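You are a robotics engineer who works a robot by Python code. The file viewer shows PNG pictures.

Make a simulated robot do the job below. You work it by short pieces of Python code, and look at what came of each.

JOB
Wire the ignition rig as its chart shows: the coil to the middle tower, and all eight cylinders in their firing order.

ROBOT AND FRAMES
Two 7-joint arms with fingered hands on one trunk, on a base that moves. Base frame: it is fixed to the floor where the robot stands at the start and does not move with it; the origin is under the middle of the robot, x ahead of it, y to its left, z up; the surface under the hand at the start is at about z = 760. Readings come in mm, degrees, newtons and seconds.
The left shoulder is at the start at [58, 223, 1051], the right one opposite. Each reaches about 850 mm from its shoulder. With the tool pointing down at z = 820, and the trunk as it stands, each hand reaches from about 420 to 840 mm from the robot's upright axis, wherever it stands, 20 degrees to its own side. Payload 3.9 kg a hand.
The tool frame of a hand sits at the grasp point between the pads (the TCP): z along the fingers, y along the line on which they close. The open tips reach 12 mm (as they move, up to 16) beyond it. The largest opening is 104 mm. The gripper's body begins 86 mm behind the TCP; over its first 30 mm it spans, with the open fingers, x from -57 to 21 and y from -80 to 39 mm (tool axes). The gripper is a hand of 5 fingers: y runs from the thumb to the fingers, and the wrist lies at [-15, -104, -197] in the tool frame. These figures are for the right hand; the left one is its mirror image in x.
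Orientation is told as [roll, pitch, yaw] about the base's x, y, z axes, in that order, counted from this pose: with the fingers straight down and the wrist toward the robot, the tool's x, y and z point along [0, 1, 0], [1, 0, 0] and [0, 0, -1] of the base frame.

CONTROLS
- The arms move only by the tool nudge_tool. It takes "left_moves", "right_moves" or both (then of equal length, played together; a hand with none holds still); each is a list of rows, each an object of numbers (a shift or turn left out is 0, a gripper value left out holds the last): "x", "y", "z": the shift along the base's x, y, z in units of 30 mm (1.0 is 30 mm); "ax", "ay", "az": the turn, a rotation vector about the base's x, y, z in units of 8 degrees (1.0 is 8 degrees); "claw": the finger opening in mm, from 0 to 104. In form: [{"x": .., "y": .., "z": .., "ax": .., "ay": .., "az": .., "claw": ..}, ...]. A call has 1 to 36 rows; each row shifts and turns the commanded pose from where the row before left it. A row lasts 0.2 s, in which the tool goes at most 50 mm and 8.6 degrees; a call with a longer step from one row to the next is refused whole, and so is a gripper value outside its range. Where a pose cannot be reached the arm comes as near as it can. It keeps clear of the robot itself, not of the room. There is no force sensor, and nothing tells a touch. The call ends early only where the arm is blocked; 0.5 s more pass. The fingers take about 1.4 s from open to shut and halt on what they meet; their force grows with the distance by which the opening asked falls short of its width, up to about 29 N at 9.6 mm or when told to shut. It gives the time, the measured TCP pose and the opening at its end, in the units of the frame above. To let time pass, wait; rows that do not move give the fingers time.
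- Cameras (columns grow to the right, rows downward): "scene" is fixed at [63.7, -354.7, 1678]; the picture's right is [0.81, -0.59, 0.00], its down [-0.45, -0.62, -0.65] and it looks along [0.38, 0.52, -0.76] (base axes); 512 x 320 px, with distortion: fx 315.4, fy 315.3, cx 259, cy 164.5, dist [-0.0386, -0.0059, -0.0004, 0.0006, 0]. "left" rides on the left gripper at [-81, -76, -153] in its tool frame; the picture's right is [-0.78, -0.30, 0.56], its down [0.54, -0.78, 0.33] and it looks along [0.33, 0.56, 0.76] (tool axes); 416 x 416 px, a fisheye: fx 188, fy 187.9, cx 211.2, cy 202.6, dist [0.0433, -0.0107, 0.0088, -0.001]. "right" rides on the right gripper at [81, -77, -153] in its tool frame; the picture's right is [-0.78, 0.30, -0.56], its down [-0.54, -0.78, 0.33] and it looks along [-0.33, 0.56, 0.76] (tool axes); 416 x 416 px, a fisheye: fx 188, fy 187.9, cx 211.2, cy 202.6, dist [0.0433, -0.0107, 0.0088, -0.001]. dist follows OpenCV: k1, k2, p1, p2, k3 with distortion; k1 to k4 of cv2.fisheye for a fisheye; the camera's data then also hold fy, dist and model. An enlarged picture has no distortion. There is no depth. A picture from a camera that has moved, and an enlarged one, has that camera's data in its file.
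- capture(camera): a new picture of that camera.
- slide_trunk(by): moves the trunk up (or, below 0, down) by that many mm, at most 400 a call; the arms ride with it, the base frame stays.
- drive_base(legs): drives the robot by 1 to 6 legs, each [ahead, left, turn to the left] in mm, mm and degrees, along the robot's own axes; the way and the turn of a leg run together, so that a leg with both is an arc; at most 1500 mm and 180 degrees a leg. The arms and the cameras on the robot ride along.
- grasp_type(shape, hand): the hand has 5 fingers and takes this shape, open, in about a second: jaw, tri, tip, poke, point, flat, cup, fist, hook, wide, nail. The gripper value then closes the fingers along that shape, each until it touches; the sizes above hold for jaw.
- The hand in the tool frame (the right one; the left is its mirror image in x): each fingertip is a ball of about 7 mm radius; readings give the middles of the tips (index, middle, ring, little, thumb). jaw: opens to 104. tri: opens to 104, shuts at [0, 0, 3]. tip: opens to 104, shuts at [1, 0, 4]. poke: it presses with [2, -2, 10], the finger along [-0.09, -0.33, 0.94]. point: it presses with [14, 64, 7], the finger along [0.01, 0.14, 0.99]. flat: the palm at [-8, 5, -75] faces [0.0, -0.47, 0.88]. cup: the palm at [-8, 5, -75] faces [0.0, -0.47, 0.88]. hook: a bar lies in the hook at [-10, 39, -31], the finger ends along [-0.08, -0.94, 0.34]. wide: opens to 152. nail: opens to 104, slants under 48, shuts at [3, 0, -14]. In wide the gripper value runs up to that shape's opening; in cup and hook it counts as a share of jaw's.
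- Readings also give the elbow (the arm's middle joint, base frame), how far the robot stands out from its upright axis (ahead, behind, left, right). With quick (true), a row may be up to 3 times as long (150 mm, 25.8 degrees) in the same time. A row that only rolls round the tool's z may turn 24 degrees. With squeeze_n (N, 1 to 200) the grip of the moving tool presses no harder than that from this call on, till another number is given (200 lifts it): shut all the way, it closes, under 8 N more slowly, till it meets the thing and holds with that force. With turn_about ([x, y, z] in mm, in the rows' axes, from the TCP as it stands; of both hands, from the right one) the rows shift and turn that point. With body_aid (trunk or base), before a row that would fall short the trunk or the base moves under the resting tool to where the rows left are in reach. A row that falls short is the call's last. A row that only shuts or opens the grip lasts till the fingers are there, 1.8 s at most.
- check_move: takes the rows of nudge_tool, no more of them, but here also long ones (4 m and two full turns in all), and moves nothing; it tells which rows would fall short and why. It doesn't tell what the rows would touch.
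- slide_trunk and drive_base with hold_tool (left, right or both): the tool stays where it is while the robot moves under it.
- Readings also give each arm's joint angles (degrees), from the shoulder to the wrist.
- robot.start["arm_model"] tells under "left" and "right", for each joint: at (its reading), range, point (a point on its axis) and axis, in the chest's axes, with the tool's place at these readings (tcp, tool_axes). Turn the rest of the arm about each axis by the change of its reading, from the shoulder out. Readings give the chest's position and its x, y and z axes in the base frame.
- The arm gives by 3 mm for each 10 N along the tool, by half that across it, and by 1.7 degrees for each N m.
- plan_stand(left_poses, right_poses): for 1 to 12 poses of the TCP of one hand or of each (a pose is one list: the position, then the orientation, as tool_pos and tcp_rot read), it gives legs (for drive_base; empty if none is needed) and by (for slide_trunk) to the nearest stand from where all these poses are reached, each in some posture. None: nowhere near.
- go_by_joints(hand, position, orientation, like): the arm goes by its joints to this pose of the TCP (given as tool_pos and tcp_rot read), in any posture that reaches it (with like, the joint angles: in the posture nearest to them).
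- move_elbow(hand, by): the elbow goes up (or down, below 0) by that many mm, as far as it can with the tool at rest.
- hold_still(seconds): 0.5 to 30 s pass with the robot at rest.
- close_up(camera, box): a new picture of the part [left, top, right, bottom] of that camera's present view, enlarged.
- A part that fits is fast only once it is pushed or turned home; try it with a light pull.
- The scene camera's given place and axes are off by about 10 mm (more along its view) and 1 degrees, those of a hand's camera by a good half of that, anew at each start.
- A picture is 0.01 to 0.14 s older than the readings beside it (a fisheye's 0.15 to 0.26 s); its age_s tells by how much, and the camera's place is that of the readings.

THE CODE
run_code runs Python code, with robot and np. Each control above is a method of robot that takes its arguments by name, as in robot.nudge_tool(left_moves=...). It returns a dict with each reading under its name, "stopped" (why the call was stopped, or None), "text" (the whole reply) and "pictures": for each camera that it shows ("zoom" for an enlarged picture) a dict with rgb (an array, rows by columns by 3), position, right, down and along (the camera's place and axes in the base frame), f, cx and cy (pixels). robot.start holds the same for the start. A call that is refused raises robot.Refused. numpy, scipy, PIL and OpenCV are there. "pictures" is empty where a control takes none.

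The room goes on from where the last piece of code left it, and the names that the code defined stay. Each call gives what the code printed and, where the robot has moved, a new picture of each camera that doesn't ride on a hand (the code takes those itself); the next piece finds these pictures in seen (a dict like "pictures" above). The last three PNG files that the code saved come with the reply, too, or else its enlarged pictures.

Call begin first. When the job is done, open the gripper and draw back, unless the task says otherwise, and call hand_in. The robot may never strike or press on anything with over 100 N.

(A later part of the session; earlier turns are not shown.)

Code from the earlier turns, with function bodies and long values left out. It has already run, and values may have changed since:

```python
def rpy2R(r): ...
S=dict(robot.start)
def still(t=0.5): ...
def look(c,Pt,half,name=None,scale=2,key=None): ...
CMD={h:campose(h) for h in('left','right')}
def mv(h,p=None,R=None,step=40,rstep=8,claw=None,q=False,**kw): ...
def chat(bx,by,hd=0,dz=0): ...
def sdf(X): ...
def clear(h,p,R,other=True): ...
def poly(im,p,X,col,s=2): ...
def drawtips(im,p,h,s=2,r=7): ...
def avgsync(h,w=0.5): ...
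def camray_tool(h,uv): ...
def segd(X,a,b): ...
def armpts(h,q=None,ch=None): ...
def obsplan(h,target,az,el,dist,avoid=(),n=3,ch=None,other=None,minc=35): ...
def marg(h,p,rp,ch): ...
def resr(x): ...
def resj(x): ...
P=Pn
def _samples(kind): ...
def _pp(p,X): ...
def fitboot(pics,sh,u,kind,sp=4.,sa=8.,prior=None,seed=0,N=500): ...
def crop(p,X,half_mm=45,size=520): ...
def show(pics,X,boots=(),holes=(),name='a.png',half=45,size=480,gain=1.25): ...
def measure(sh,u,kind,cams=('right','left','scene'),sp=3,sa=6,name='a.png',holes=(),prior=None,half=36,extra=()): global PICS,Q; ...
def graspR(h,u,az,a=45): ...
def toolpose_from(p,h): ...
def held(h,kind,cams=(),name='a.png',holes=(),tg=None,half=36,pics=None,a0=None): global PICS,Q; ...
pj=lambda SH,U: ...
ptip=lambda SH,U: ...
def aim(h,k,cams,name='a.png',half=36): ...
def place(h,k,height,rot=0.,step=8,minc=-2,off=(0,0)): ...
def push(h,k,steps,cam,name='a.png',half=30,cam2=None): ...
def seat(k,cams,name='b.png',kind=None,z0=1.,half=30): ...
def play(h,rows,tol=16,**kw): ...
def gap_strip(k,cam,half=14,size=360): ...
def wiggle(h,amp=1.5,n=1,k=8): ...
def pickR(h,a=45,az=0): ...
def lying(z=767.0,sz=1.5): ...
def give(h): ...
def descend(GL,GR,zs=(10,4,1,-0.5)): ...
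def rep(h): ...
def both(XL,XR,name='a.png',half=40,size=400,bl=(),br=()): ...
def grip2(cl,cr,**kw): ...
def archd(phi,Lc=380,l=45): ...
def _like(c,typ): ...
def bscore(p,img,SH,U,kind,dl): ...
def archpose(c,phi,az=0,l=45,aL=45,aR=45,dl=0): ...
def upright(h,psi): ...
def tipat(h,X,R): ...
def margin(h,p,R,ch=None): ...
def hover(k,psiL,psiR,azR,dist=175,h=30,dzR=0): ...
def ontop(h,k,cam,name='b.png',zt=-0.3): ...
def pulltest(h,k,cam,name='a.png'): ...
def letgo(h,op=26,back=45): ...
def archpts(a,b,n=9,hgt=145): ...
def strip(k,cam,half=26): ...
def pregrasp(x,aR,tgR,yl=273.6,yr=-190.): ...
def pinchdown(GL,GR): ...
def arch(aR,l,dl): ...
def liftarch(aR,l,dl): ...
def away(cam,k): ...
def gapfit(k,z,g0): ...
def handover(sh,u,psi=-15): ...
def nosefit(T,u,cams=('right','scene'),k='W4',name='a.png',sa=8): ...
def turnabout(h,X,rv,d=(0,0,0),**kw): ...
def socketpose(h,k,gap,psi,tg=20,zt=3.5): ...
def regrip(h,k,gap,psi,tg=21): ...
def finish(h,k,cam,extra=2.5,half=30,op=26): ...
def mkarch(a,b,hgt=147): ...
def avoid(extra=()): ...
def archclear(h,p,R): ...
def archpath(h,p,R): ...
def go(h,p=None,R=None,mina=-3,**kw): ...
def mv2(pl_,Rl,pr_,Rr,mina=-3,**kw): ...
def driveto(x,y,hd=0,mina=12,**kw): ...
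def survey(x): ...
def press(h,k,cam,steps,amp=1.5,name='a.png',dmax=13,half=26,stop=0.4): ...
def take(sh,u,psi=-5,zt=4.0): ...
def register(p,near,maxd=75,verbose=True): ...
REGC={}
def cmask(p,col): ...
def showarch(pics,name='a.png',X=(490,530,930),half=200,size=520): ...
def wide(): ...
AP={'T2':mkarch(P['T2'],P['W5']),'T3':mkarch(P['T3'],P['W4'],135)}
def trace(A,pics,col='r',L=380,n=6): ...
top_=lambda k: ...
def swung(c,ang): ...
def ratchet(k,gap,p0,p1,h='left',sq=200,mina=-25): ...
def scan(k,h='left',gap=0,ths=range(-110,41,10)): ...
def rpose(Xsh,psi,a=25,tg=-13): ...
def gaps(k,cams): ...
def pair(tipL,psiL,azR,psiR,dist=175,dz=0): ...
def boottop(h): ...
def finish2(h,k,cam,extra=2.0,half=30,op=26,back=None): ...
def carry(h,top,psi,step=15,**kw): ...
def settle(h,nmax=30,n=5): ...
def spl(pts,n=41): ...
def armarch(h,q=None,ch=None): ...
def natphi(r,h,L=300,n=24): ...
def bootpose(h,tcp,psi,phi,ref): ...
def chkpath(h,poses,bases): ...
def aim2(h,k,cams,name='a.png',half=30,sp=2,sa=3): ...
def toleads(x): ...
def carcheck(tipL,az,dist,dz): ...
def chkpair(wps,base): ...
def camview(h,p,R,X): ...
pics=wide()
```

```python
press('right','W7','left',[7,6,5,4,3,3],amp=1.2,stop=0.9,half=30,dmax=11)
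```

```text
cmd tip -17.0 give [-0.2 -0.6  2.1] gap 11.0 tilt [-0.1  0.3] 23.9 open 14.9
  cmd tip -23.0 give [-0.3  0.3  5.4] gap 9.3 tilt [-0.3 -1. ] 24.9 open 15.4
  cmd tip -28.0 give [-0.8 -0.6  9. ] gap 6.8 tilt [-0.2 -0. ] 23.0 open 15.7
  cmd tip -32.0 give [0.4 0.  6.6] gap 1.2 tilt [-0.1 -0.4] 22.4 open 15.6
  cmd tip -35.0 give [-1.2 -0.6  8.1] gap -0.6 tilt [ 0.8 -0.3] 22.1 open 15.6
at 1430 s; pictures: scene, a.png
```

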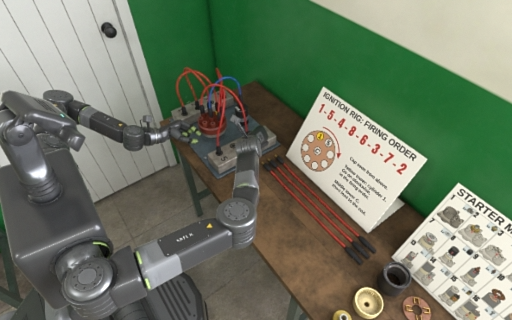

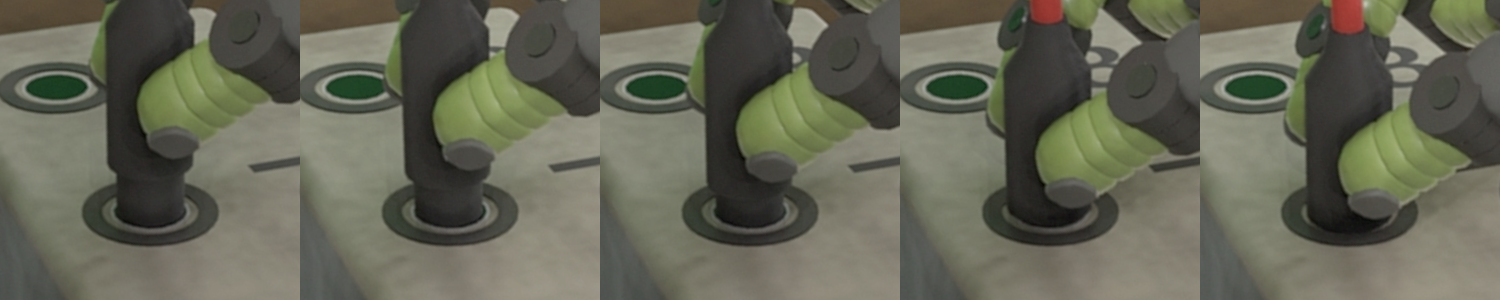

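```python
finish2('right','W7','left',extra=1.0,op=34,back=[2,-45,25])
gaps('W7',['left'])
go('right',[560,280,900],step=25,q=True); still(0.5)
pics=wide(); AP['K']=mkarch(P['K'],P['C'],hgt=102)
AP['T7']=trace(mkarch(P['T7'],P['W7'],hgt=150),pics); AP['T2']=trace(AP['T2'],pics[:2]); print(np.round(AP['T7'][::5]).tolist()); print(np.round(AP['T2'][::5]).tolist()); showarch(pics,X=(490,480,950),half=170,name='b.png')
```

```text
cmd tip -36.0 give [-1.2 -0.5  9. ] gap -0.6 tilt [ 0.8 -0.3] 22.0 open 15.6
  cmd tip -26.5 give [-1.6  0.3  0.6] gap -0.6 tilt [0.6 0. ] 22.6 open 14.8
  cmd tip -23.0 give [-1.  -1.  -2.3] gap -0.5 tilt [0.2 0.2] 21.7 open 13.9
  cmd tip -25.5 give [-1.1 -1.   0.2] gap -0.5 tilt [0.2 0.2] 21.4 open 13.8
right open 34.6 [[-0.1, 23.6, 4.3], [-8.7, -4.7, -47.9], [-0.1, -24.9, 2.8]]
W7 left [-0.1 -0.1 -0.5] 29.3
[[455.0, 567.0, 912.0], [462.0, 558.0, 958.0], [472.0, 535.0, 999.0], [493.0, 501.0, 1022.0], [517.0, 461.0, 1019.0], [533.0, 426.0, 993.0], [542.0, 405.0, 951.0], [544.0, 394.0, 905.0], [543.0, 388.0, 857.0]]
[[510.0, 512.0, 912.0], [509.0, 503.0, 959.0], [516.0, 483.0, 1002.0], [502.0, 449.0, 1030.0], [474.0, 412.0, 1027.0], [450.0, 387.0, 995.0], [431.0, 380.0, 952.0], [419.0, 384.0, 905.0], [415.0, 388.0, 857.0]]
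at 1440 s; pictures: scene, a.png, b.png
```

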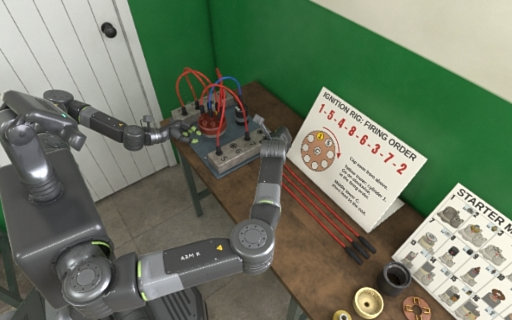

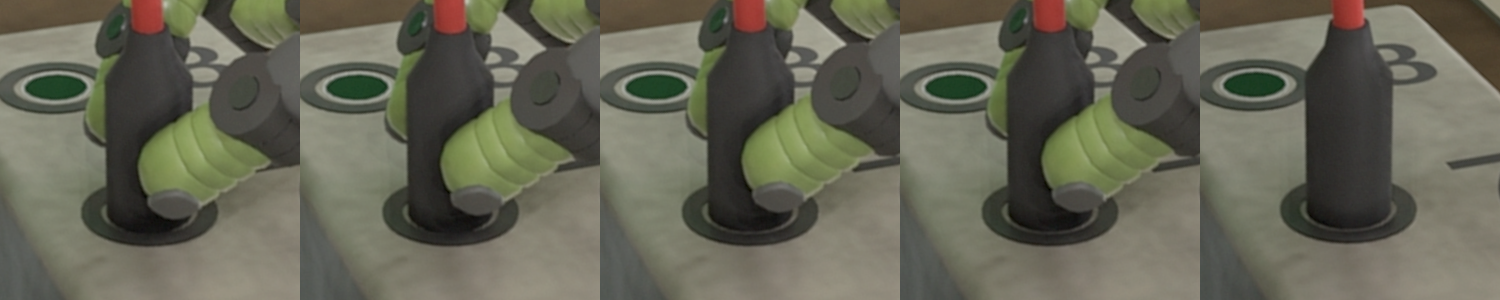

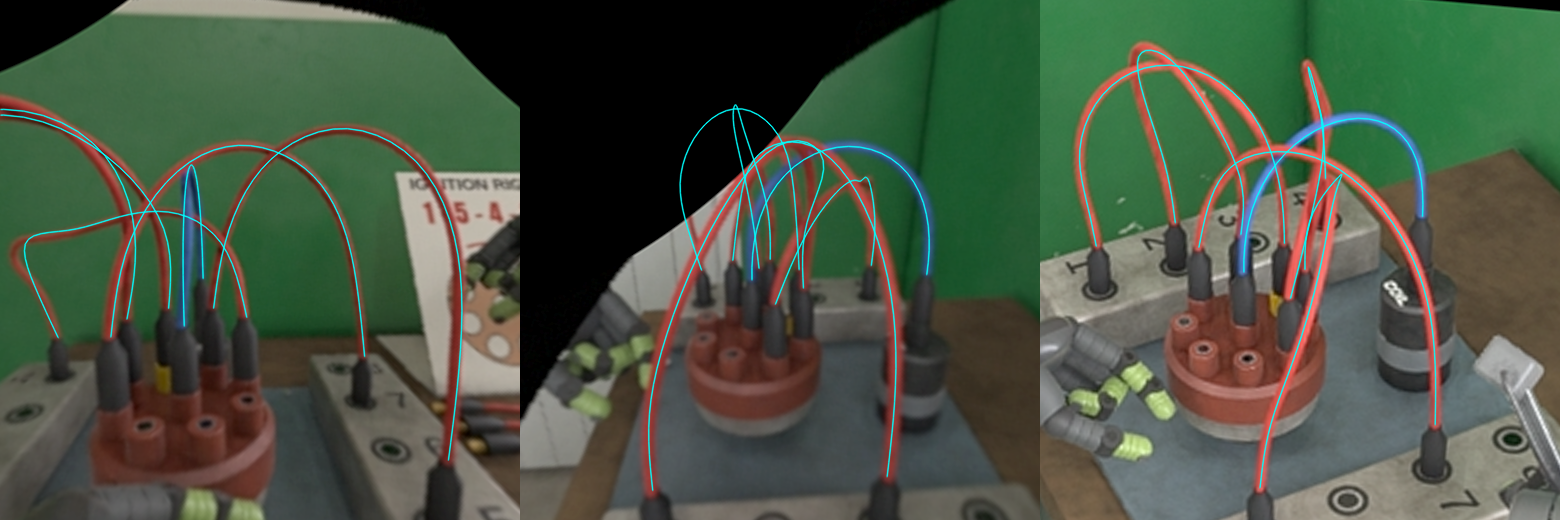

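```python
go('left',[355,520,950],rpy2R([-50,0,35]),step=25,q=True); go('left',[360,530,1100],rpy2R([-30,0,20]),step=30,q=True)
go('right',[520,150,1000],rpy2R([35,0,0]),step=35,q=True)
toleads(543)
GL,GR=pregrasp(543,45,20); print(GL,GR,armarch('left'))
```

```text
base [-23.6, 31.7, -0.3] [ 467.2  319.7 1124. ] [ 468.3 -220.8 1100.7]
[541.3 273.8 768. ] [0.006, 1.0, 0.004] [38.1]
[ 542.4 -189.4  768.1] [0.001, -1.0, 0.015] [33.1]
[537.2 254.8 768.3] [ 538.9 -169.4  767.8] (49, 'T2')
at 1459 s; pictures: scene, a.png
```

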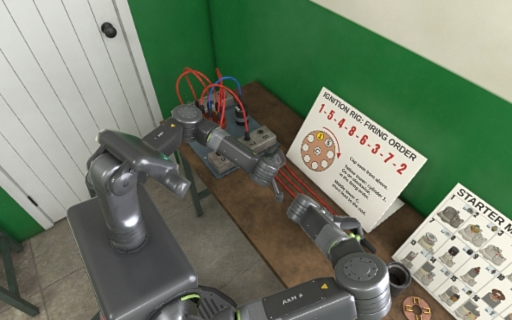

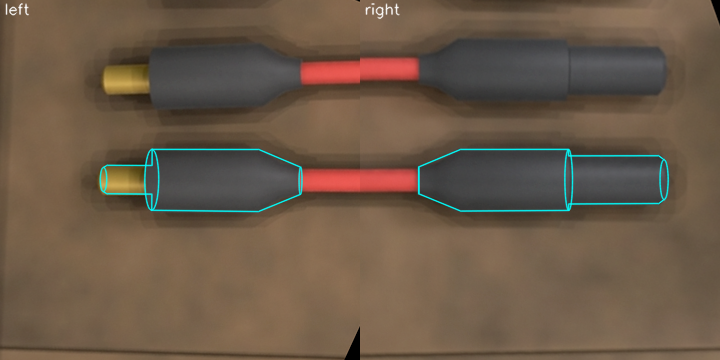

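```python
GL,GR=pinchdown(GL-[0,1.5,0],GR+[0,0,0.5]); print(armarch('left'))
def intool(h,G,u,kind,tg):
    z=look(h,G,35); u=np.array(u,float); sh,u,sc=fitboot([z],np.array(G)+tg*u,u,kind,3,2,lying(768,0.3)); t,R=toolpose_from(z,h); g=t+R@[0,0,3.0]; al=(sh-g)@u; print(h,'grip at',round(al,1),'axis pt',R.T@(sh-al*u-t),sc); return z,sh,u
a=intool('left',GL+[10,0,0],[0,1,0],'pin',19); b=intool('right',GR+[10,0,0],[0,-1,0],'plug',20)
```

```text
12 [ 1.3  1.1 -0.1] [-0.  -0.1  0.4] [-0.4, 19.5, 4.2] [-0.7, 18.8, 4.3]
6 [ 1.3 -0.2  0.7] [ 0.3 -0.1  0.5] [0.1, 18.2, 4.2] [-0.7, 18.8, 4.3]
5 [3.3 0.2 1.3] [1.5 0.1 0. ] [0.2, 19.8, 4.8] [-0.4, 20.0, 3.4]
2.5 [1.  1.3 1.4] [ 0.8  0.7 -0.5] [0.1, 19.3, 4.0] [0.4, 18.3, 3.8]
-1.5 [1.4 1.1 1.9] [0.2 2.3 0.1] [0.1, 19.3, 4.0] [0.4, 18.3, 3.8]
(48, 'T2')
left grip at 17.3 axis pt [0.1 3.1 3.2] [28.7]
right grip at 14.7 axis pt [-1.4  4.   1.8] [14.5]
at 1466 s; pictures: scene, c.png
```

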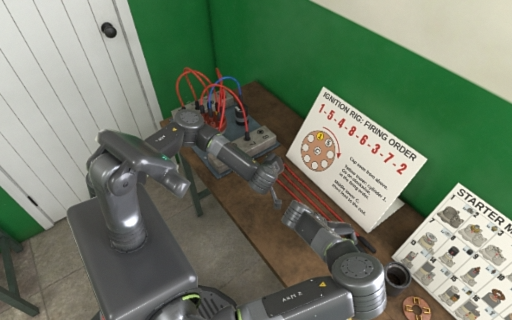

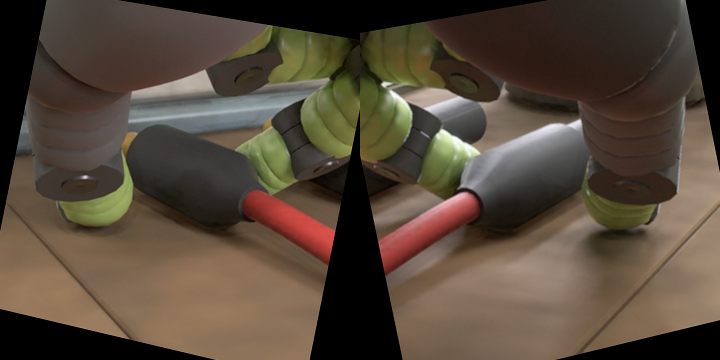

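```python
mv2(CMD['left'][0]+[0,-2,0],None,CMD['right'][0]+[0,1,0],None,step=3,minc=-8)
liftarch(45,45,0)
```

```text
open 9.2 7.0
left held a=45.2 side=-3.6 grip=20.8 axis pt [-1.5 -0.8  3.4] sh [417.1 158.3 979.7] u [-0.067, 0.029, -0.997] [20.8, 40.8]
right held a=46.7 side=-3.7 grip=22.9 axis pt [-1.3 -0.7  0.8] sh [418.6 -24.  978.3] u [-0.068, -0.002, -0.998] [20.5, 43.6]
9.0 9.4
at 1477 s; pictures: scene, a.png
```

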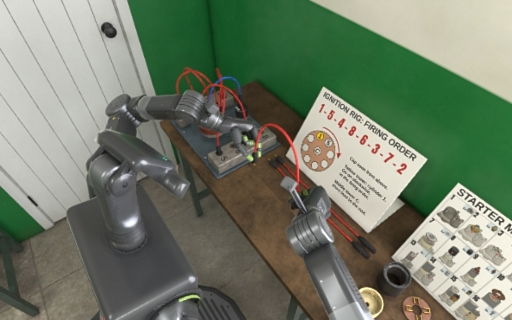

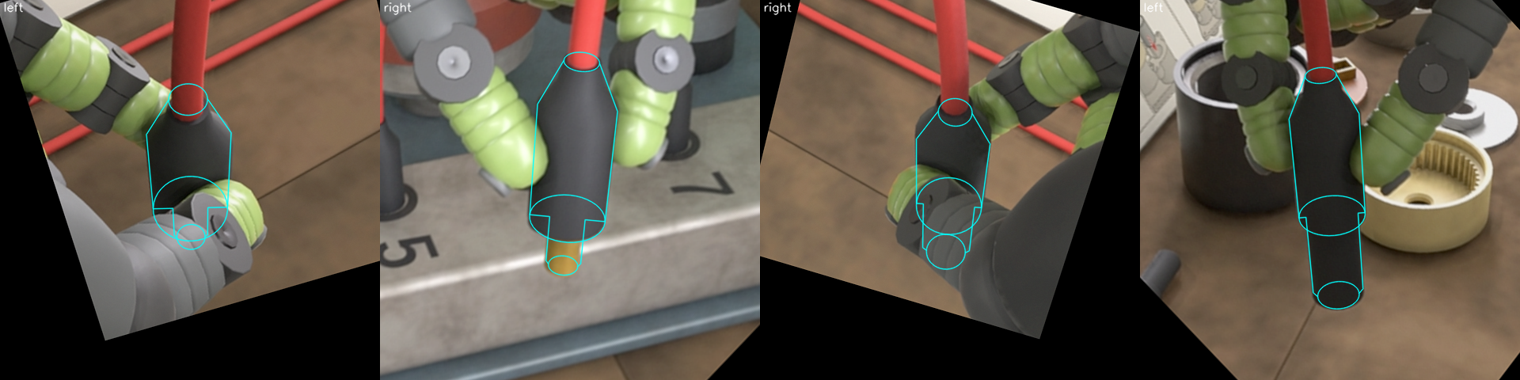

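```python
scan('T4',ths=range(-20,21,10))
W=[([375,330,1065],10,-75,0,178,0),([370,450,1065],50,-45,0,178,10),([385,480,990],78,-33,0,190,55),([425,487,925],82,-38,0,182,60),(P['T4']+[-3,0,15],82,-42,0,178,50)]
for b in((-110,170),(-80,160)): print(b); chkpair(W,b)
```

```text
T4 left -20 [(22, 'indexK', 'K'), (15, 'index', 'K')] (9, 'index', 'bootC') (8, 'littleK', 'cap')
T4 left -10 [(24, 'index', 'K'), (16, 'index', 'K')] (10, 'index', 'bootC') (9, 'ringK', 'cap')
T4 left 0 [(25, 'index', 'K'), (17, 'index', 'K')] (11, 'index', 'bootC') (9, 'index', 'cap')
T4 left 10 [(26, 'index', 'K'), (19, 'index', 'K')] (13, 'index', 'bootC') (9, 'index', 'cap')
T4 left 20 [(21, 'camera', 'T2'), (20, 'thumb', 'T3')] (14, 'thumb', 'bootT3') (9, 'index', 'cap')
(-110, 170)
([375, 330, 1065], 10, -75, 0, 178, 0) 
     ([375.0, 334.0, 1101.0], (98, 'littleP', 'T2'), 0, 23, (251, 'T1')) 
     ([422.0, 158.0, 1103.0], (239, 'index', 'T2'), 0, 37, (416, 'T2')) cable None
([370, 450, 1065], 50, -45, 0, 178, 10) 
     ([368.0, 453.0, 1101.0], (100, 'littleP', 'T2'), 0, 13, (298, 'T1')) 
     ([496.0, 325.0, 1113.0], (107, 'thumb', 'T2'), 0, 31, (276, 'T2')) cable (87, 'T2')
([385, 480, 990], 78, -33, 0, 190, 55) 
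     ([382.0, 481.0, 1026.0], (84, 'index', 'T7'), 0, 7, (235, 'T2')) 
     ([545.0, 377.0, 1083.0], (69, 'thumb', 'T2'), 0, 18, (210, 'T2')) cable (58, 'T7')
([425, 487, 925], 82, -38, 0, 182, 60) 
     ([422.0, 488.0, 961.0], (44, 'index', 'K'), 0, 6, (164, 'T2')) 
     ([569.0, 375.0, 1023.0], (47, 'thumb', 'T7'), 0, 18, (168, 'T2')) cable (38, 'T7')
(array([452.2, 488.9, 885.5]), 82, -42, 0, 178, 50) 
     ([449.0, 490.0, 922.0], (17, 'index', 'K'), 0, 8, (123, 'T2')) 
     ([585.0, 370.0, 974.0], (35, 'thumb', 'T7'), 0, 17, (145, 'T2')) cable (29, 'T3')
(-80, 160)
([375, 330, 1065], 10, -75, 0, 178, 0) 
     ([375.0, 334.0, 1101.0], (98, 'littleP', 'T2'), 0, 18, (249, 'T1')) 
     ([422.0, 158.0, 1103.0], (239, 'index', 'T2'), 0, 31, (416, 'T2')) cable None
([370, 450, 1065], 50, -45, 0, 178, 10) 
     ([368.0, 453.0, 1101.0], (100, 'littleP', 'T2'), 0, 9, (295, 'T1')) 
     ([496.0, 325.0, 1113.0], (107, 'thumb', 'T2'), 0, 31, (276, 'T2')) cable (87, 'T2')
([385, 480, 990], 78, -33, 0, 190, 55) 
     ([382.0, 481.0, 1026.0], (84, 'index', 'T7'), 0, 4, (235, 'T2')) 
     ([545.0, 377.0, 1083.0], (69, 'thumb', 'T2'), 0, 20, (210, 'T2')) cable (58, 'T7')
([425, 487, 925], 82, -38, 0, 182, 60) 
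     ([422.0, 488.0, 961.0], (44, 'index', 'K'), 0, 5, (164, 'T2')) 
     ([569.0, 375.0, 1023.0], (47, 'thumb', 'T7'), 0, 20, (168, 'T2')) cable (38, 'T7')
(array([452.2, 488.9, 885.5]), 82, -42, 0, 178, 50) 
     ([449.0, 490.0, 922.0], (17, 'index', 'K'), 0, 7, (123, 'T2')) 
     ([585.0, 370.0, 974.0], (35, 'thumb', 'T7'), 0, 20, (145, 'T2')) cable (29, 'T3')
at 1477 s; pictures: none, as the robot has not moved
```

```python
W=[([385,330,1065],10,-75,0,178,0),([380,450,1065],48,-47,0,178,10),([395,482,990],72,-36,0,188,50),([425,487,925],76,-40,0,182,55),(P['T4']+[-3,-1,15],76,-44,0,178,45)]
mv2(CMD['left'][0]+[55,0,95],None,CMD['right'][0]+[55,0,95],None,step=20)
driveto(-112,172)
for w in W[:3]: mv2(*pair(*w),step=18,rstep=5)
still(0.5); print(S['left_opening'],S['right_opening'])
held('left','pin',['right'],a0=45,half=40,name='b.png')
for w in W[3:]: mv2(*pair(*w),step=12,rstep=4,minc=8)
settle('left',n=3); aim('left','T4',['right','scene'],half=36); print(S['left_opening'],S['right_opening'])
pics=wide(); showarch(pics,X=(490,470,980),half=190,name='c.png')
```

```text
base [-117.6, 176.4, 0.3] [ 380.1  309.8 1096.8] [ 382.9  124.  1096. ]
10.1 10.1
left held a=46.9 side=-7.4 grip=20.7 axis pt [-1.7 -2.7  3.3] sh [ 394.5  478.7 1002.6] u [0.007, -0.073, -0.997] [17.8, 28.0]
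thumb x [-0.2, -1.7, -1.7, -1.7]
  reg right ['T4'] [0.6 0.6 0.3]
  reg scene ['T4', 'T5'] [-0.   0.1  0.1]
left held a=46.4 side=-4.2 grip=18.5 axis pt [-0.5 -3.6  2.3] sh [451.7 488.2 899.8] u [0.007, 0.056, -0.998] [20.8, 21.6, 17.2]
  tip-hole [-3.4  0.1 15.3] tilt [0.4 3.2]
9.5 9.3
at 1495 s; pictures: scene, b.png, a.png, c.png
```

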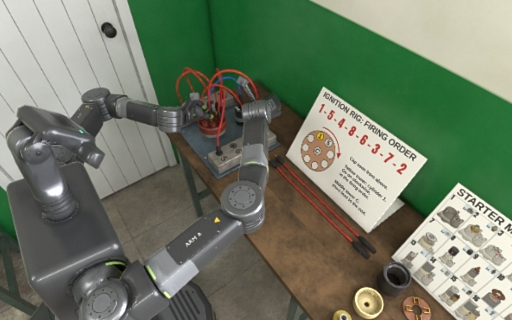

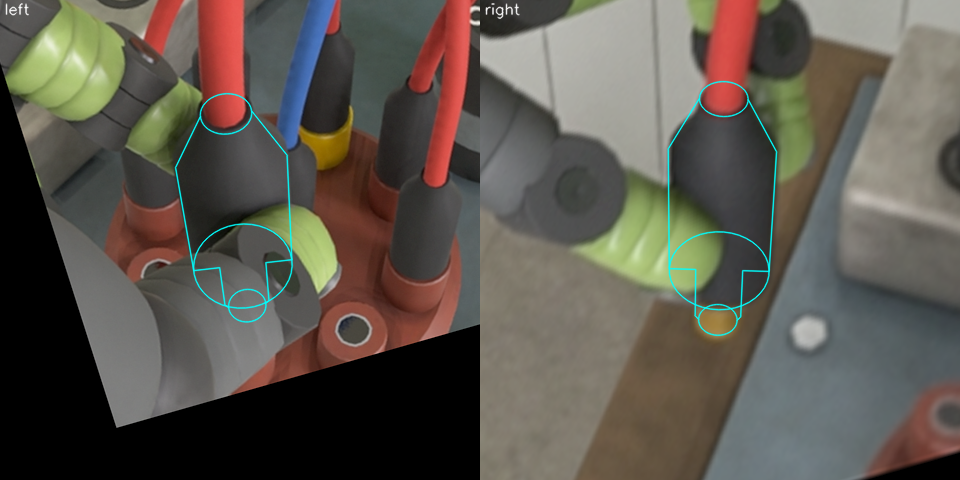

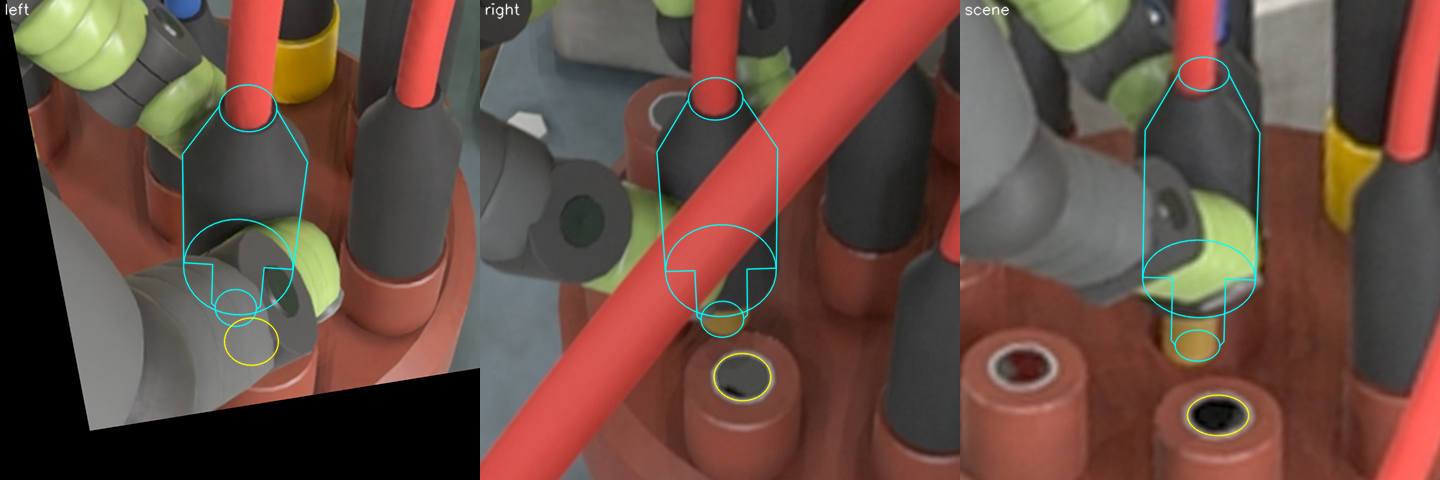

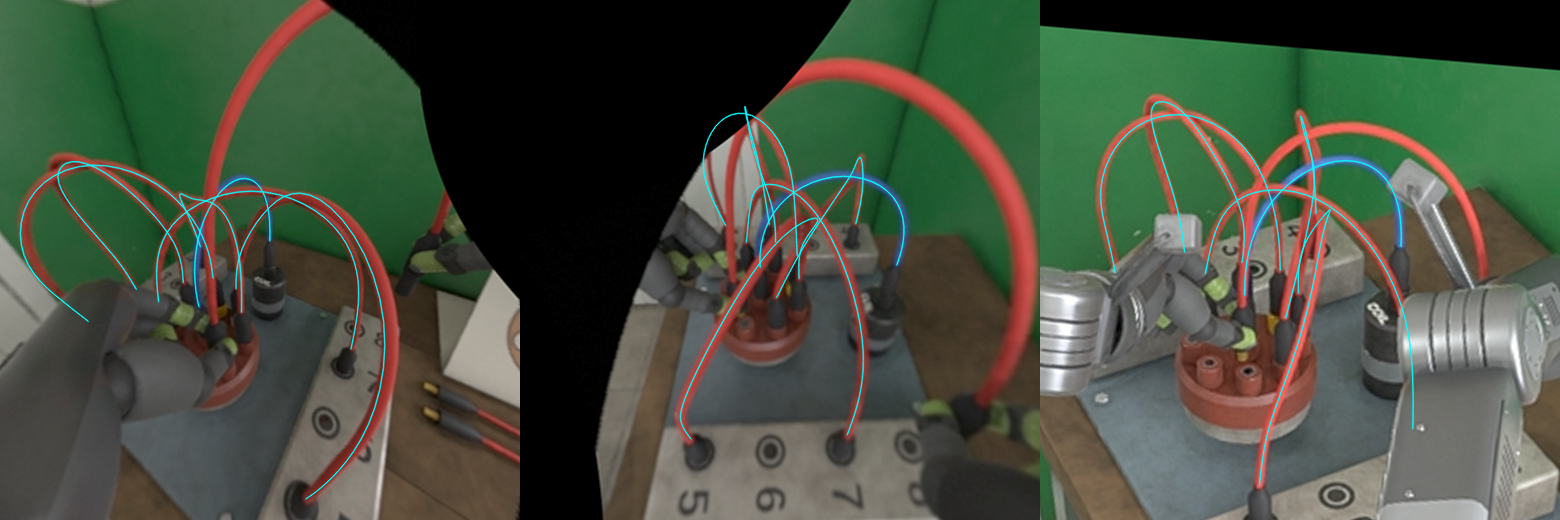

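```python
aim2('left','T4',['right','scene'],name='b.png')
place('left','T4',4.5,rot=0.0,step=4); settle('left',n=3); aim('left','T4',['right','scene'],half=26,name='b.png'); aim2('left','T4',['right','scene'],half=22)
```

```text
tip-hole [-3.9  1.9 12.8] tilt [0.4 3.1] [21.5, 24.7] open 9.5
thumb x [-1.7, -1.7, -1.7]
  reg right kept [0.5 0.5 0.3]
  reg scene ['T4', 'T5'] [-0.  0.  0.]
left held a=46.6 side=-3.0 grip=21.0 axis pt [-1.1 -2.2  2.9] sh [456.6 488.6 890.6] u [0.015, 0.077, -0.997] [22.4, 15.0, 22.4]
  tip-hole [1.6 0.8 6.2] tilt [0.9 4.4]
  tip-hole [1.8 0.2 6.2] tilt [1.1 3.6] [16.9, 20.9] open 9.5
at 1498 s; pictures: scene, b.png, a.png
```

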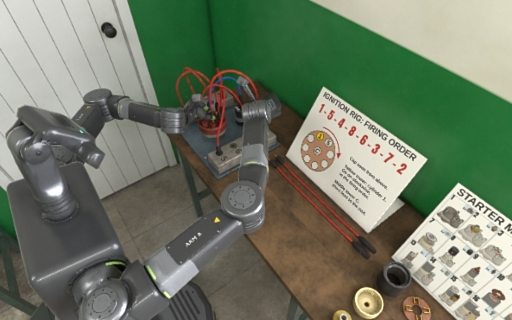

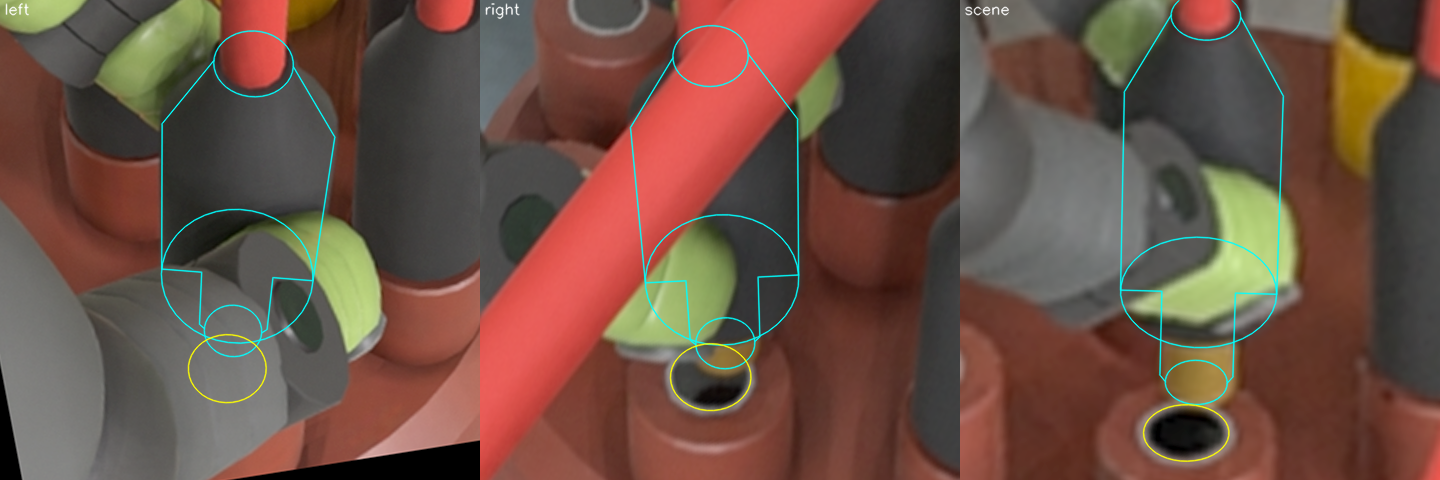

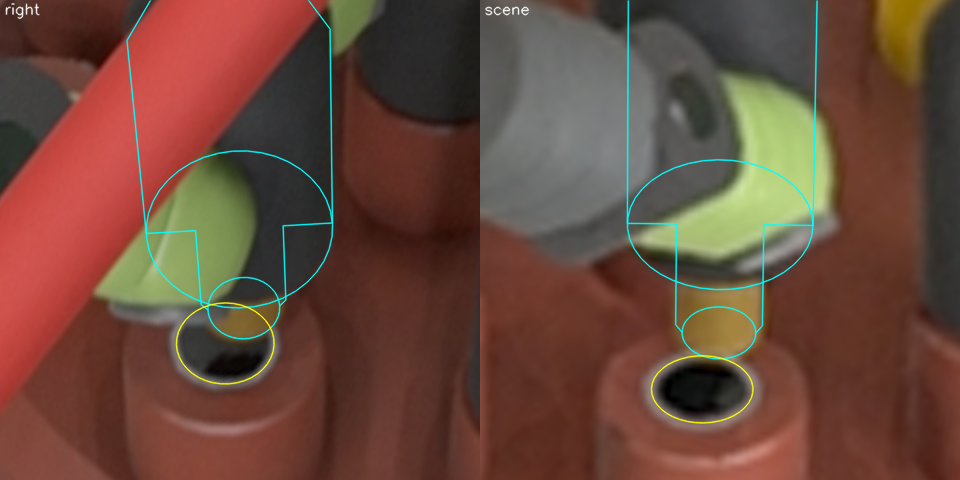

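```python
place('left','T4',3,rot=0.5,step=3,off=(-0.3,0.3)); aim2('left','T4',['right','scene'],half=22,name='b.png'); 
```

```text
tip-hole [0.4 0.1 1.9] tilt [-0.   0.8] [18.1, 23.8] open 9.5
at 1499 s; pictures: scene, b.png
```

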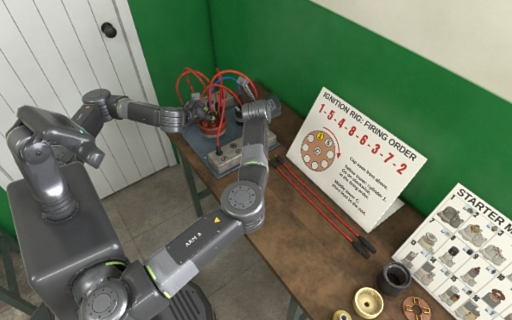

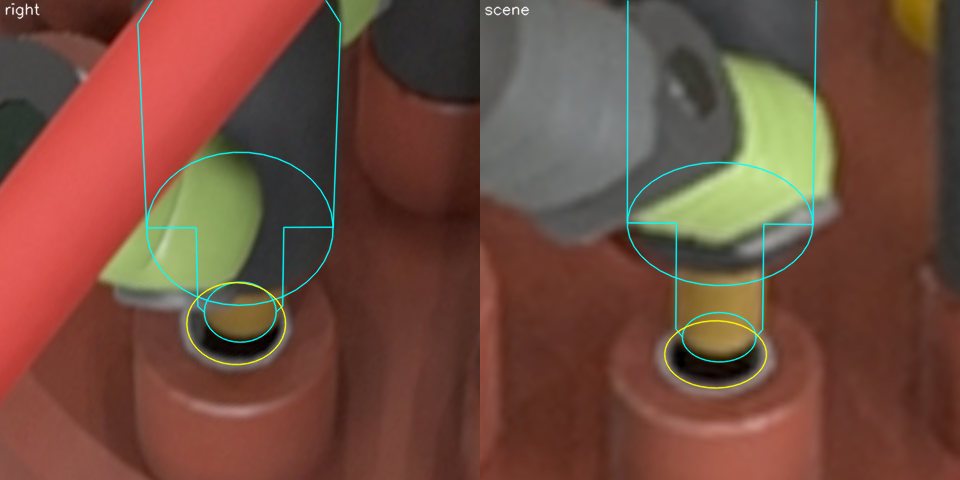

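```python
mv('left',CMD['left'][0]+[-0.4,0,0],step=3,q=True); press('left','T4','scene',[3,3,3],amp=0,stop=-9)
```

```text
cmd tip -1.1 give [1.4 0.9 1.4] gap 16.3 tilt [1.1 1.1] 15.5 open 9.5
  cmd tip -4.1 give [ 2.2 -0.2  0.7] gap 13.2 tilt [1.2 1.3] 16.2 open 9.5
  cmd tip -7.1 give [2.2 0.2 1.4] gap 12.4 tilt [1.1 2.1] 18.7 open 8.1
at 1503 s; pictures: scene, a.png
```

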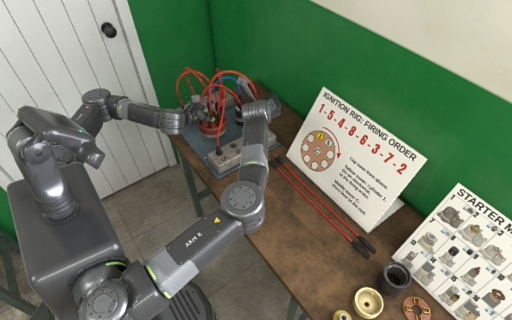

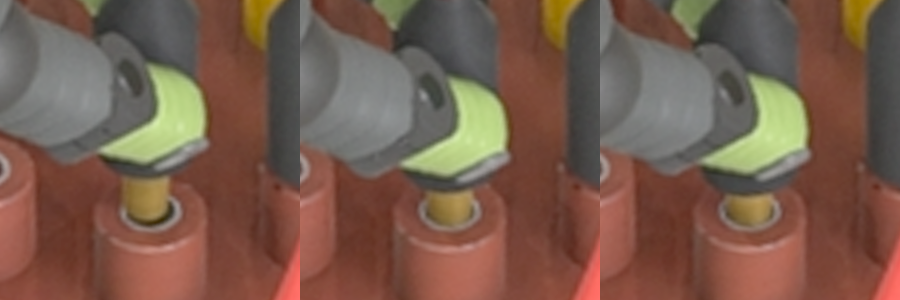

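```python
press('left','T4','scene',[3,4,4,4,3,3],amp=1.2,stop=1.3,dmax=10.5)
```

```text
cmd tip -10.1 give [1.2 0.1 1.4] gap 8.2 tilt [2.4 1.4] 18.6 open 7.9
  cmd tip -14.1 give [ 1.  -1.   3.1] gap 6.0 tilt [1.7 2.5] 18.9 open 7.9
  cmd tip -18.1 give [ 0.6 -0.1  5.6] gap 4.5 tilt [1.8 1.9] 18.1 open 8.3
  cmd tip -22.1 give [1.3 0.3 7.4] gap 3.1 tilt [2.5 2.7] 17.9 open 8.1
  cmd tip -25.1 give [1.7 0.7 7.7] gap 0.3 tilt [1.3 2.5] 18.2 open 8.2
at 1518 s; pictures: scene, a.png
```

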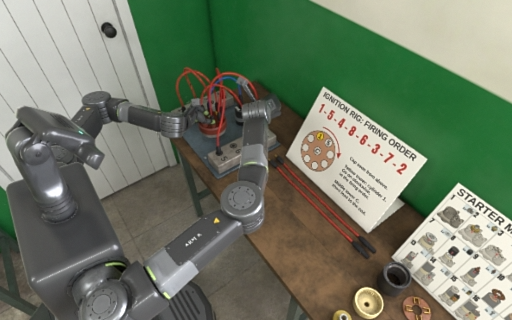

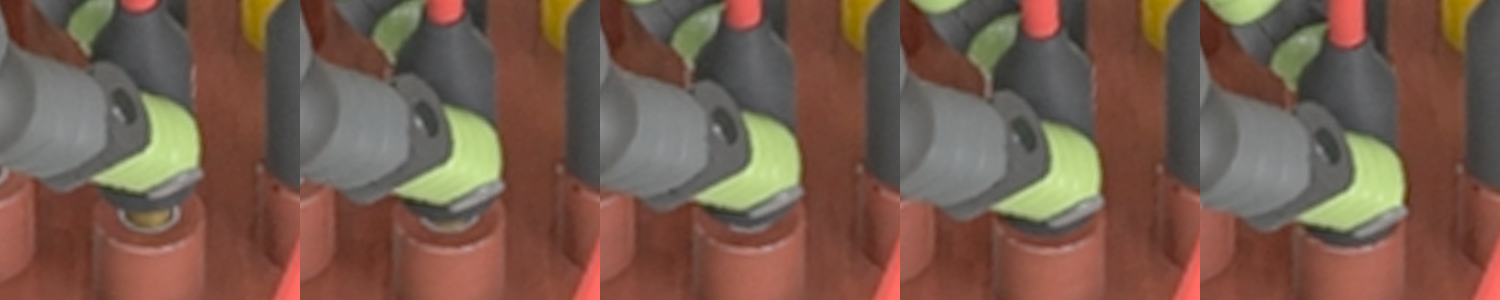

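```python
finish2('left','T4','scene',extra=1.5,op=24,back=[-42,6,22])
gaps('T4',['right','scene'])
for ps in(-10,0,10,20):
    p,R=socketpose('right','W8',10,ps,21); print(ps,archclear('right',p,R)[:2],clear('right',p,R)[:2],[ (margin('right',p,R,chat(*b))) for b in((-117,176),(-100,250),(-70,280))])
for p_,r_ in(([376,480,850],[-65,0,45]),([385,490,850],[-65,0,50]),([380,520,860],[-65,0,45])):
    p,R=np.array(p_,float),rpy2R(r_); print(p_,r_,camview('left',p,R,P['W8']),archclear('left',p,R)[0],clear('left',p,R)[0],[ (margin('left',p,R,chat(*b))) for b in((-117,176),(-100,250),(-70,280))])
```

```text
cmd tip -26.6 give [1.5 0.5 9. ] gap 0.3 tilt [1.5 2.4] 17.8 open 8.3
  cmd tip -17.1 give [ 1.4 -0.   0.9] gap 0.3 tilt [1.3 2.4] 18.9 open 8.2
  cmd tip -13.6 give [ 2.2 -0.5 -2.2] gap 0.4 tilt [1.8 2.8] 19.0 open 8.3
  cmd tip -16.1 give [ 1.6  0.  -0.1] gap 0.3 tilt [2.1 2.7] 17.6 open 8.3
left open 24.3 [[-0.5, 20.1, 4.0], [8.3, -3.0, -50.0], [0.5, -20.2, 3.4]]
T4 right [-0.3 -0.1 -0.2] 25.9
T4 scene [-0.3 -0.   0.7] 22.4
-10 [(18, 'thumbK', 'T7'), (29, 'thumbK', 'bootW7')] [(19, 'littleK', 'bankR'), (60, 'littleP', 'chart')] [7, 27, 30]
0 [(27, 'thumbK', 'T7'), (31, 'thumb', 'bootW7')] [(19, 'littleK', 'bankR'), (56, 'littleP', 'chart')] [-2, 26, 35]
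10 [(32, 'thumb', 'bootW7'), (36, 'thumbK', 'T7')] [(17, 'littleK', 'bankR'), (50, 'palm', 'chart')] [-43, 22, 33]
20 [(33, 'thumb', 'bootW7'), (39, 'thumb', 'T7')] [(16, 'littleK', 'bankR'), (45, 'palm', 'chart')] [-106, -41, 11]
[376, 480, 850] [-65, 0, 45] ('cam', [248.0, 500.0, 988.0], 'az -17 el 25 d 414 offaxis 21 selfocc 47') (55, 'index', 'bootT4') (27, 'index', 'cap') [-9, 5, -14]
[385, 490, 850] [-65, 0, 50] ('cam', [255.0, 499.0, 988.0], 'az -18 el 25 d 407 offaxis 24 selfocc 47') (48, 'index', 'bootT4') (15, 'index', 'cap') [-2, 5, -7]
[380, 520, 860] [-65, 0, 45] ('cam', [252.0, 540.0, 998.0], 'az -23 el 25 d 428 offaxis 24 selfocc 47') (57, 'index', 'bootT7') (15, 'index', 'cap') [0, 3, 0]
at 1526 s; pictures: scene, a.png
```

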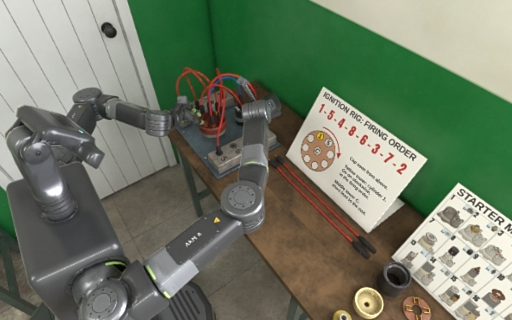

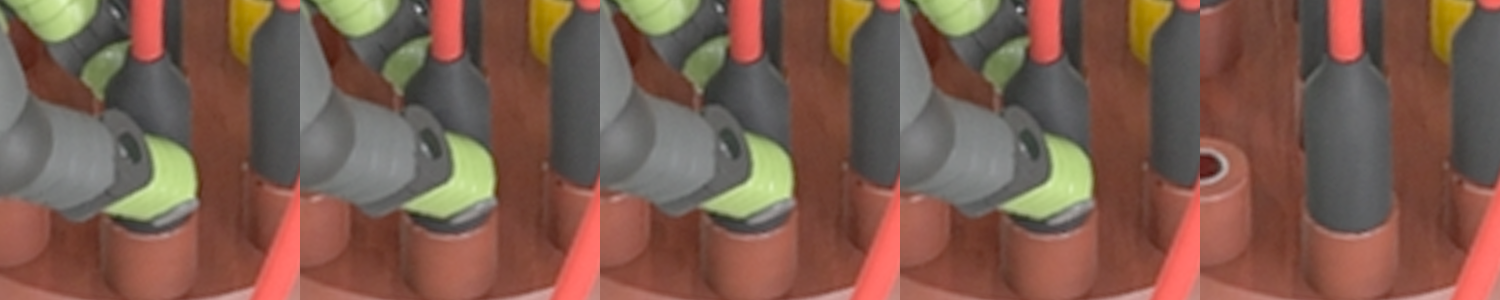

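```python
go('left',[385,505,925],rpy2R([-50,0,60]),step=15,q=True)
driveto(-120,250,hold_tool='both'); avgsync('left',1); avgsync('right',1)
go('left',[376,482,850],rpy2R([-65,0,45]),step=20,q=True)
held('right','plug',['left'],a0=45,half=44,name='b.png')
carry('right',[600,380,945],-3,step=8); settle('right',n=3); held('right','plug',['left'],a0=45,half=44,name='b.png')
carry('right',list(P['W8'][:2])+[815.3+68.5+14],-3,step=6); settle('right',n=3); aim('right','W8',['left'],half=44,name='b.png'); print(S['right_opening'])
pics=wide(); showarch(pics,X=(510,470,950),half=170)
```

```text
base [-118.5, 254.0, -0.0] [384.9 505.7 926.1] [581.2 364.5 969.7]
right held a=42.3 side=-12.3 grip=20.3 axis pt [-0.1 -2.   1.2] sh [576.2 363.9 948.5] u [-0.148, -0.077, -0.986] [24.9, 10.9]
thumb x [3.3, 3.3, 3.3]
right held a=48.7 side=-3.9 grip=19.4 axis pt [1.4 3.  3.5] sh [608.9 384.1 905.4] u [0.152, 0.101, -0.983] [22.0, 32.7]
thumb x [3.3, 3.3, 3.3]
  reg left kept [ 0.4 -4.2 -1.3]
right held a=48.5 side=-2.3 grip=17.5 axis pt [-0.7 -2.8  1.2] sh [602.9 384.7 858.7] u [0.027, -0.006, -1.0] [16.2, 35.4]
  tip-hole [-3.7 -3.1 16.3] tilt [ 1.5 -0.4]
10.0
at 1538 s; pictures: scene, b.png, a.png
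```

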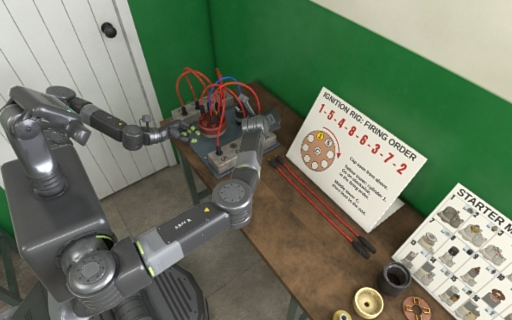

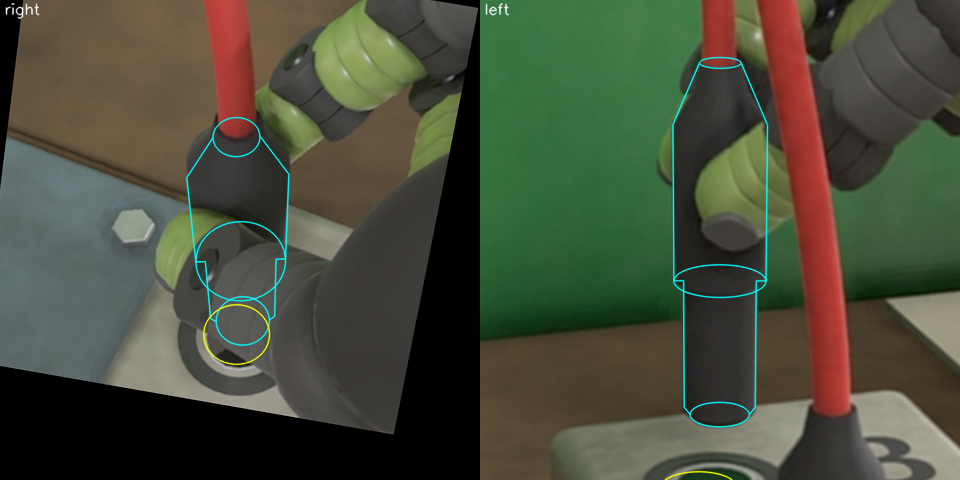

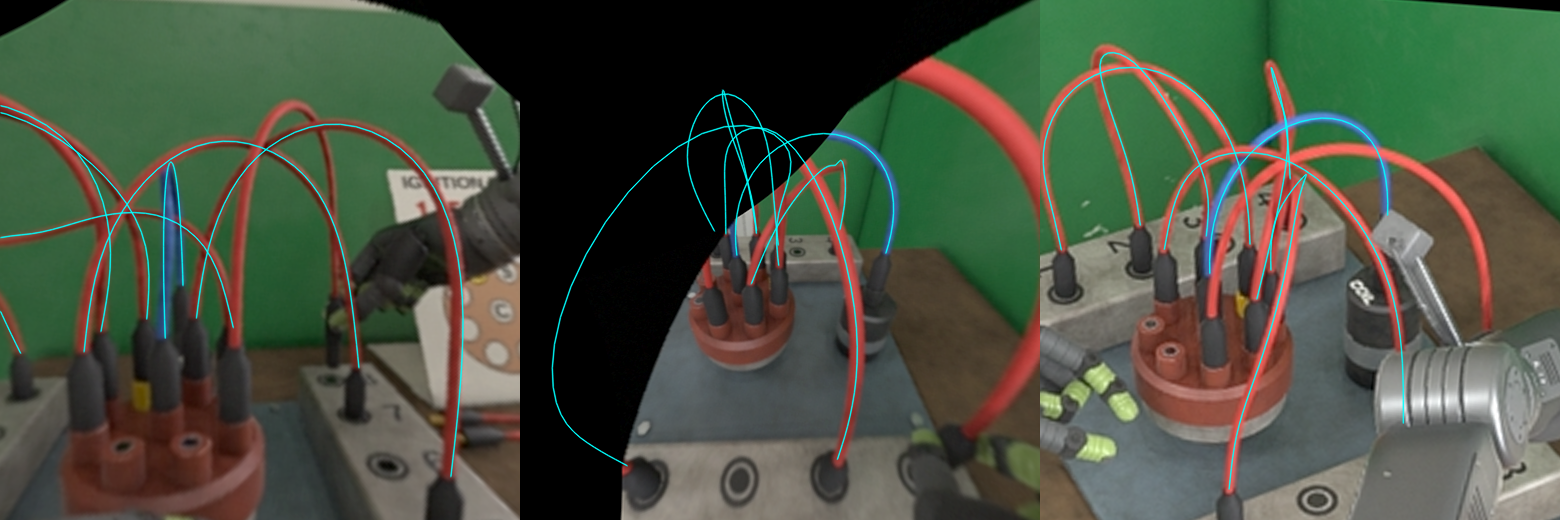

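```python
REGC.pop('left',None)
go('left',[376,515,850],step=15,q=True); still(0.5)
aim('right','W8',['left'],half=44); print(S['right_opening'],S['right_fingertips'][4])
```

```text
reg left ['W8'] [-0.   0.2 -0.3]
right held a=48.9 side=-3.5 grip=19.1 axis pt [0.6 0.7 2.6] sh [606.  386.7 857.2] u [0.006, 0.002, -1.0] [23.4, 33.9]
  tip-hole [-1.1 -0.9 14.7] tilt [0.3 0.1]
10.0 [3.3, -13.2, 3.3]
at 1539 s; pictures: scene, a.png
```

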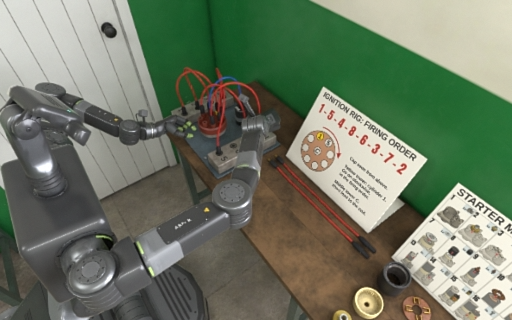

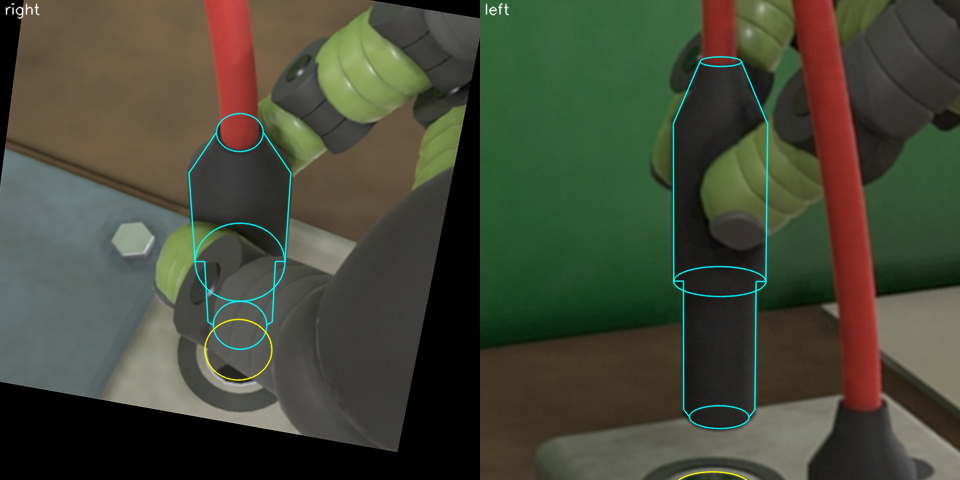

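```python
place('right','W8',4,rot=0.0,step=4); settle('right',n=3); aim('right','W8',['left'],half=40)
```

```text
thumb x [3.3, 3.3, 3.3]
  reg left kept [-0.1  0.3 -0.3]
right held a=49.2 side=-6.4 grip=19.3 axis pt [ 0.1 -0.6  2. ] sh [605.6 388.  845.6] u [-0.045, 0.007, -0.999] [22.7, 30.4]
  tip-hole [-2.9  0.5  3.2] tilt [-2.6  0.4]
at 1542 s; pictures: scene, a.png
```

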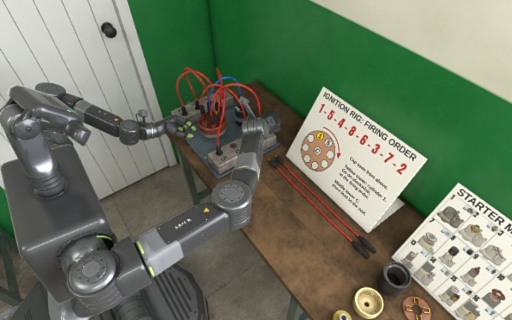

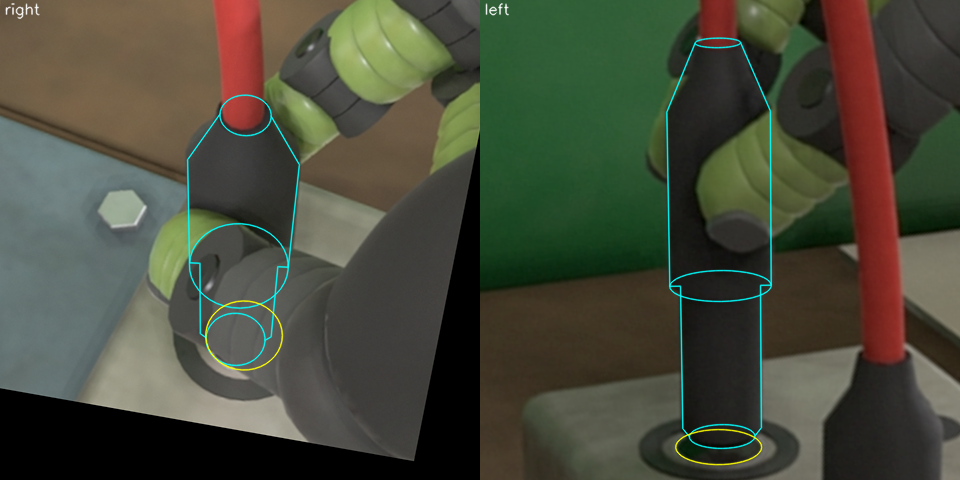

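```python
mv('right',CMD['right'][0]+[1.7,-0.3,0],step=3,q=True); press('right','W8','left',[0,4,4,4],amp=0,stop=-9,half=36)
```

```text
cmd tip 3.2 give [1.2 0.7 0.8] gap 29.8 tilt [-0.4  0. ] 19.3 open 9.8
  cmd tip -0.8 give [ 1.4  0.4 -0.1] gap 26.0 tilt [ 0.2 -0.4] 19.7 open 9.8
  cmd tip -4.8 give [ 1.3  0.2 -0.1] gap 21.8 tilt [0.3 0.5] 19.8 open 9.8
  cmd tip -8.8 give [-0.5  0.3 -0.2] gap 17.9 tilt [0.2 0.2] 20.4 open 9.8
at 1547 s; pictures: scene, a.png
```

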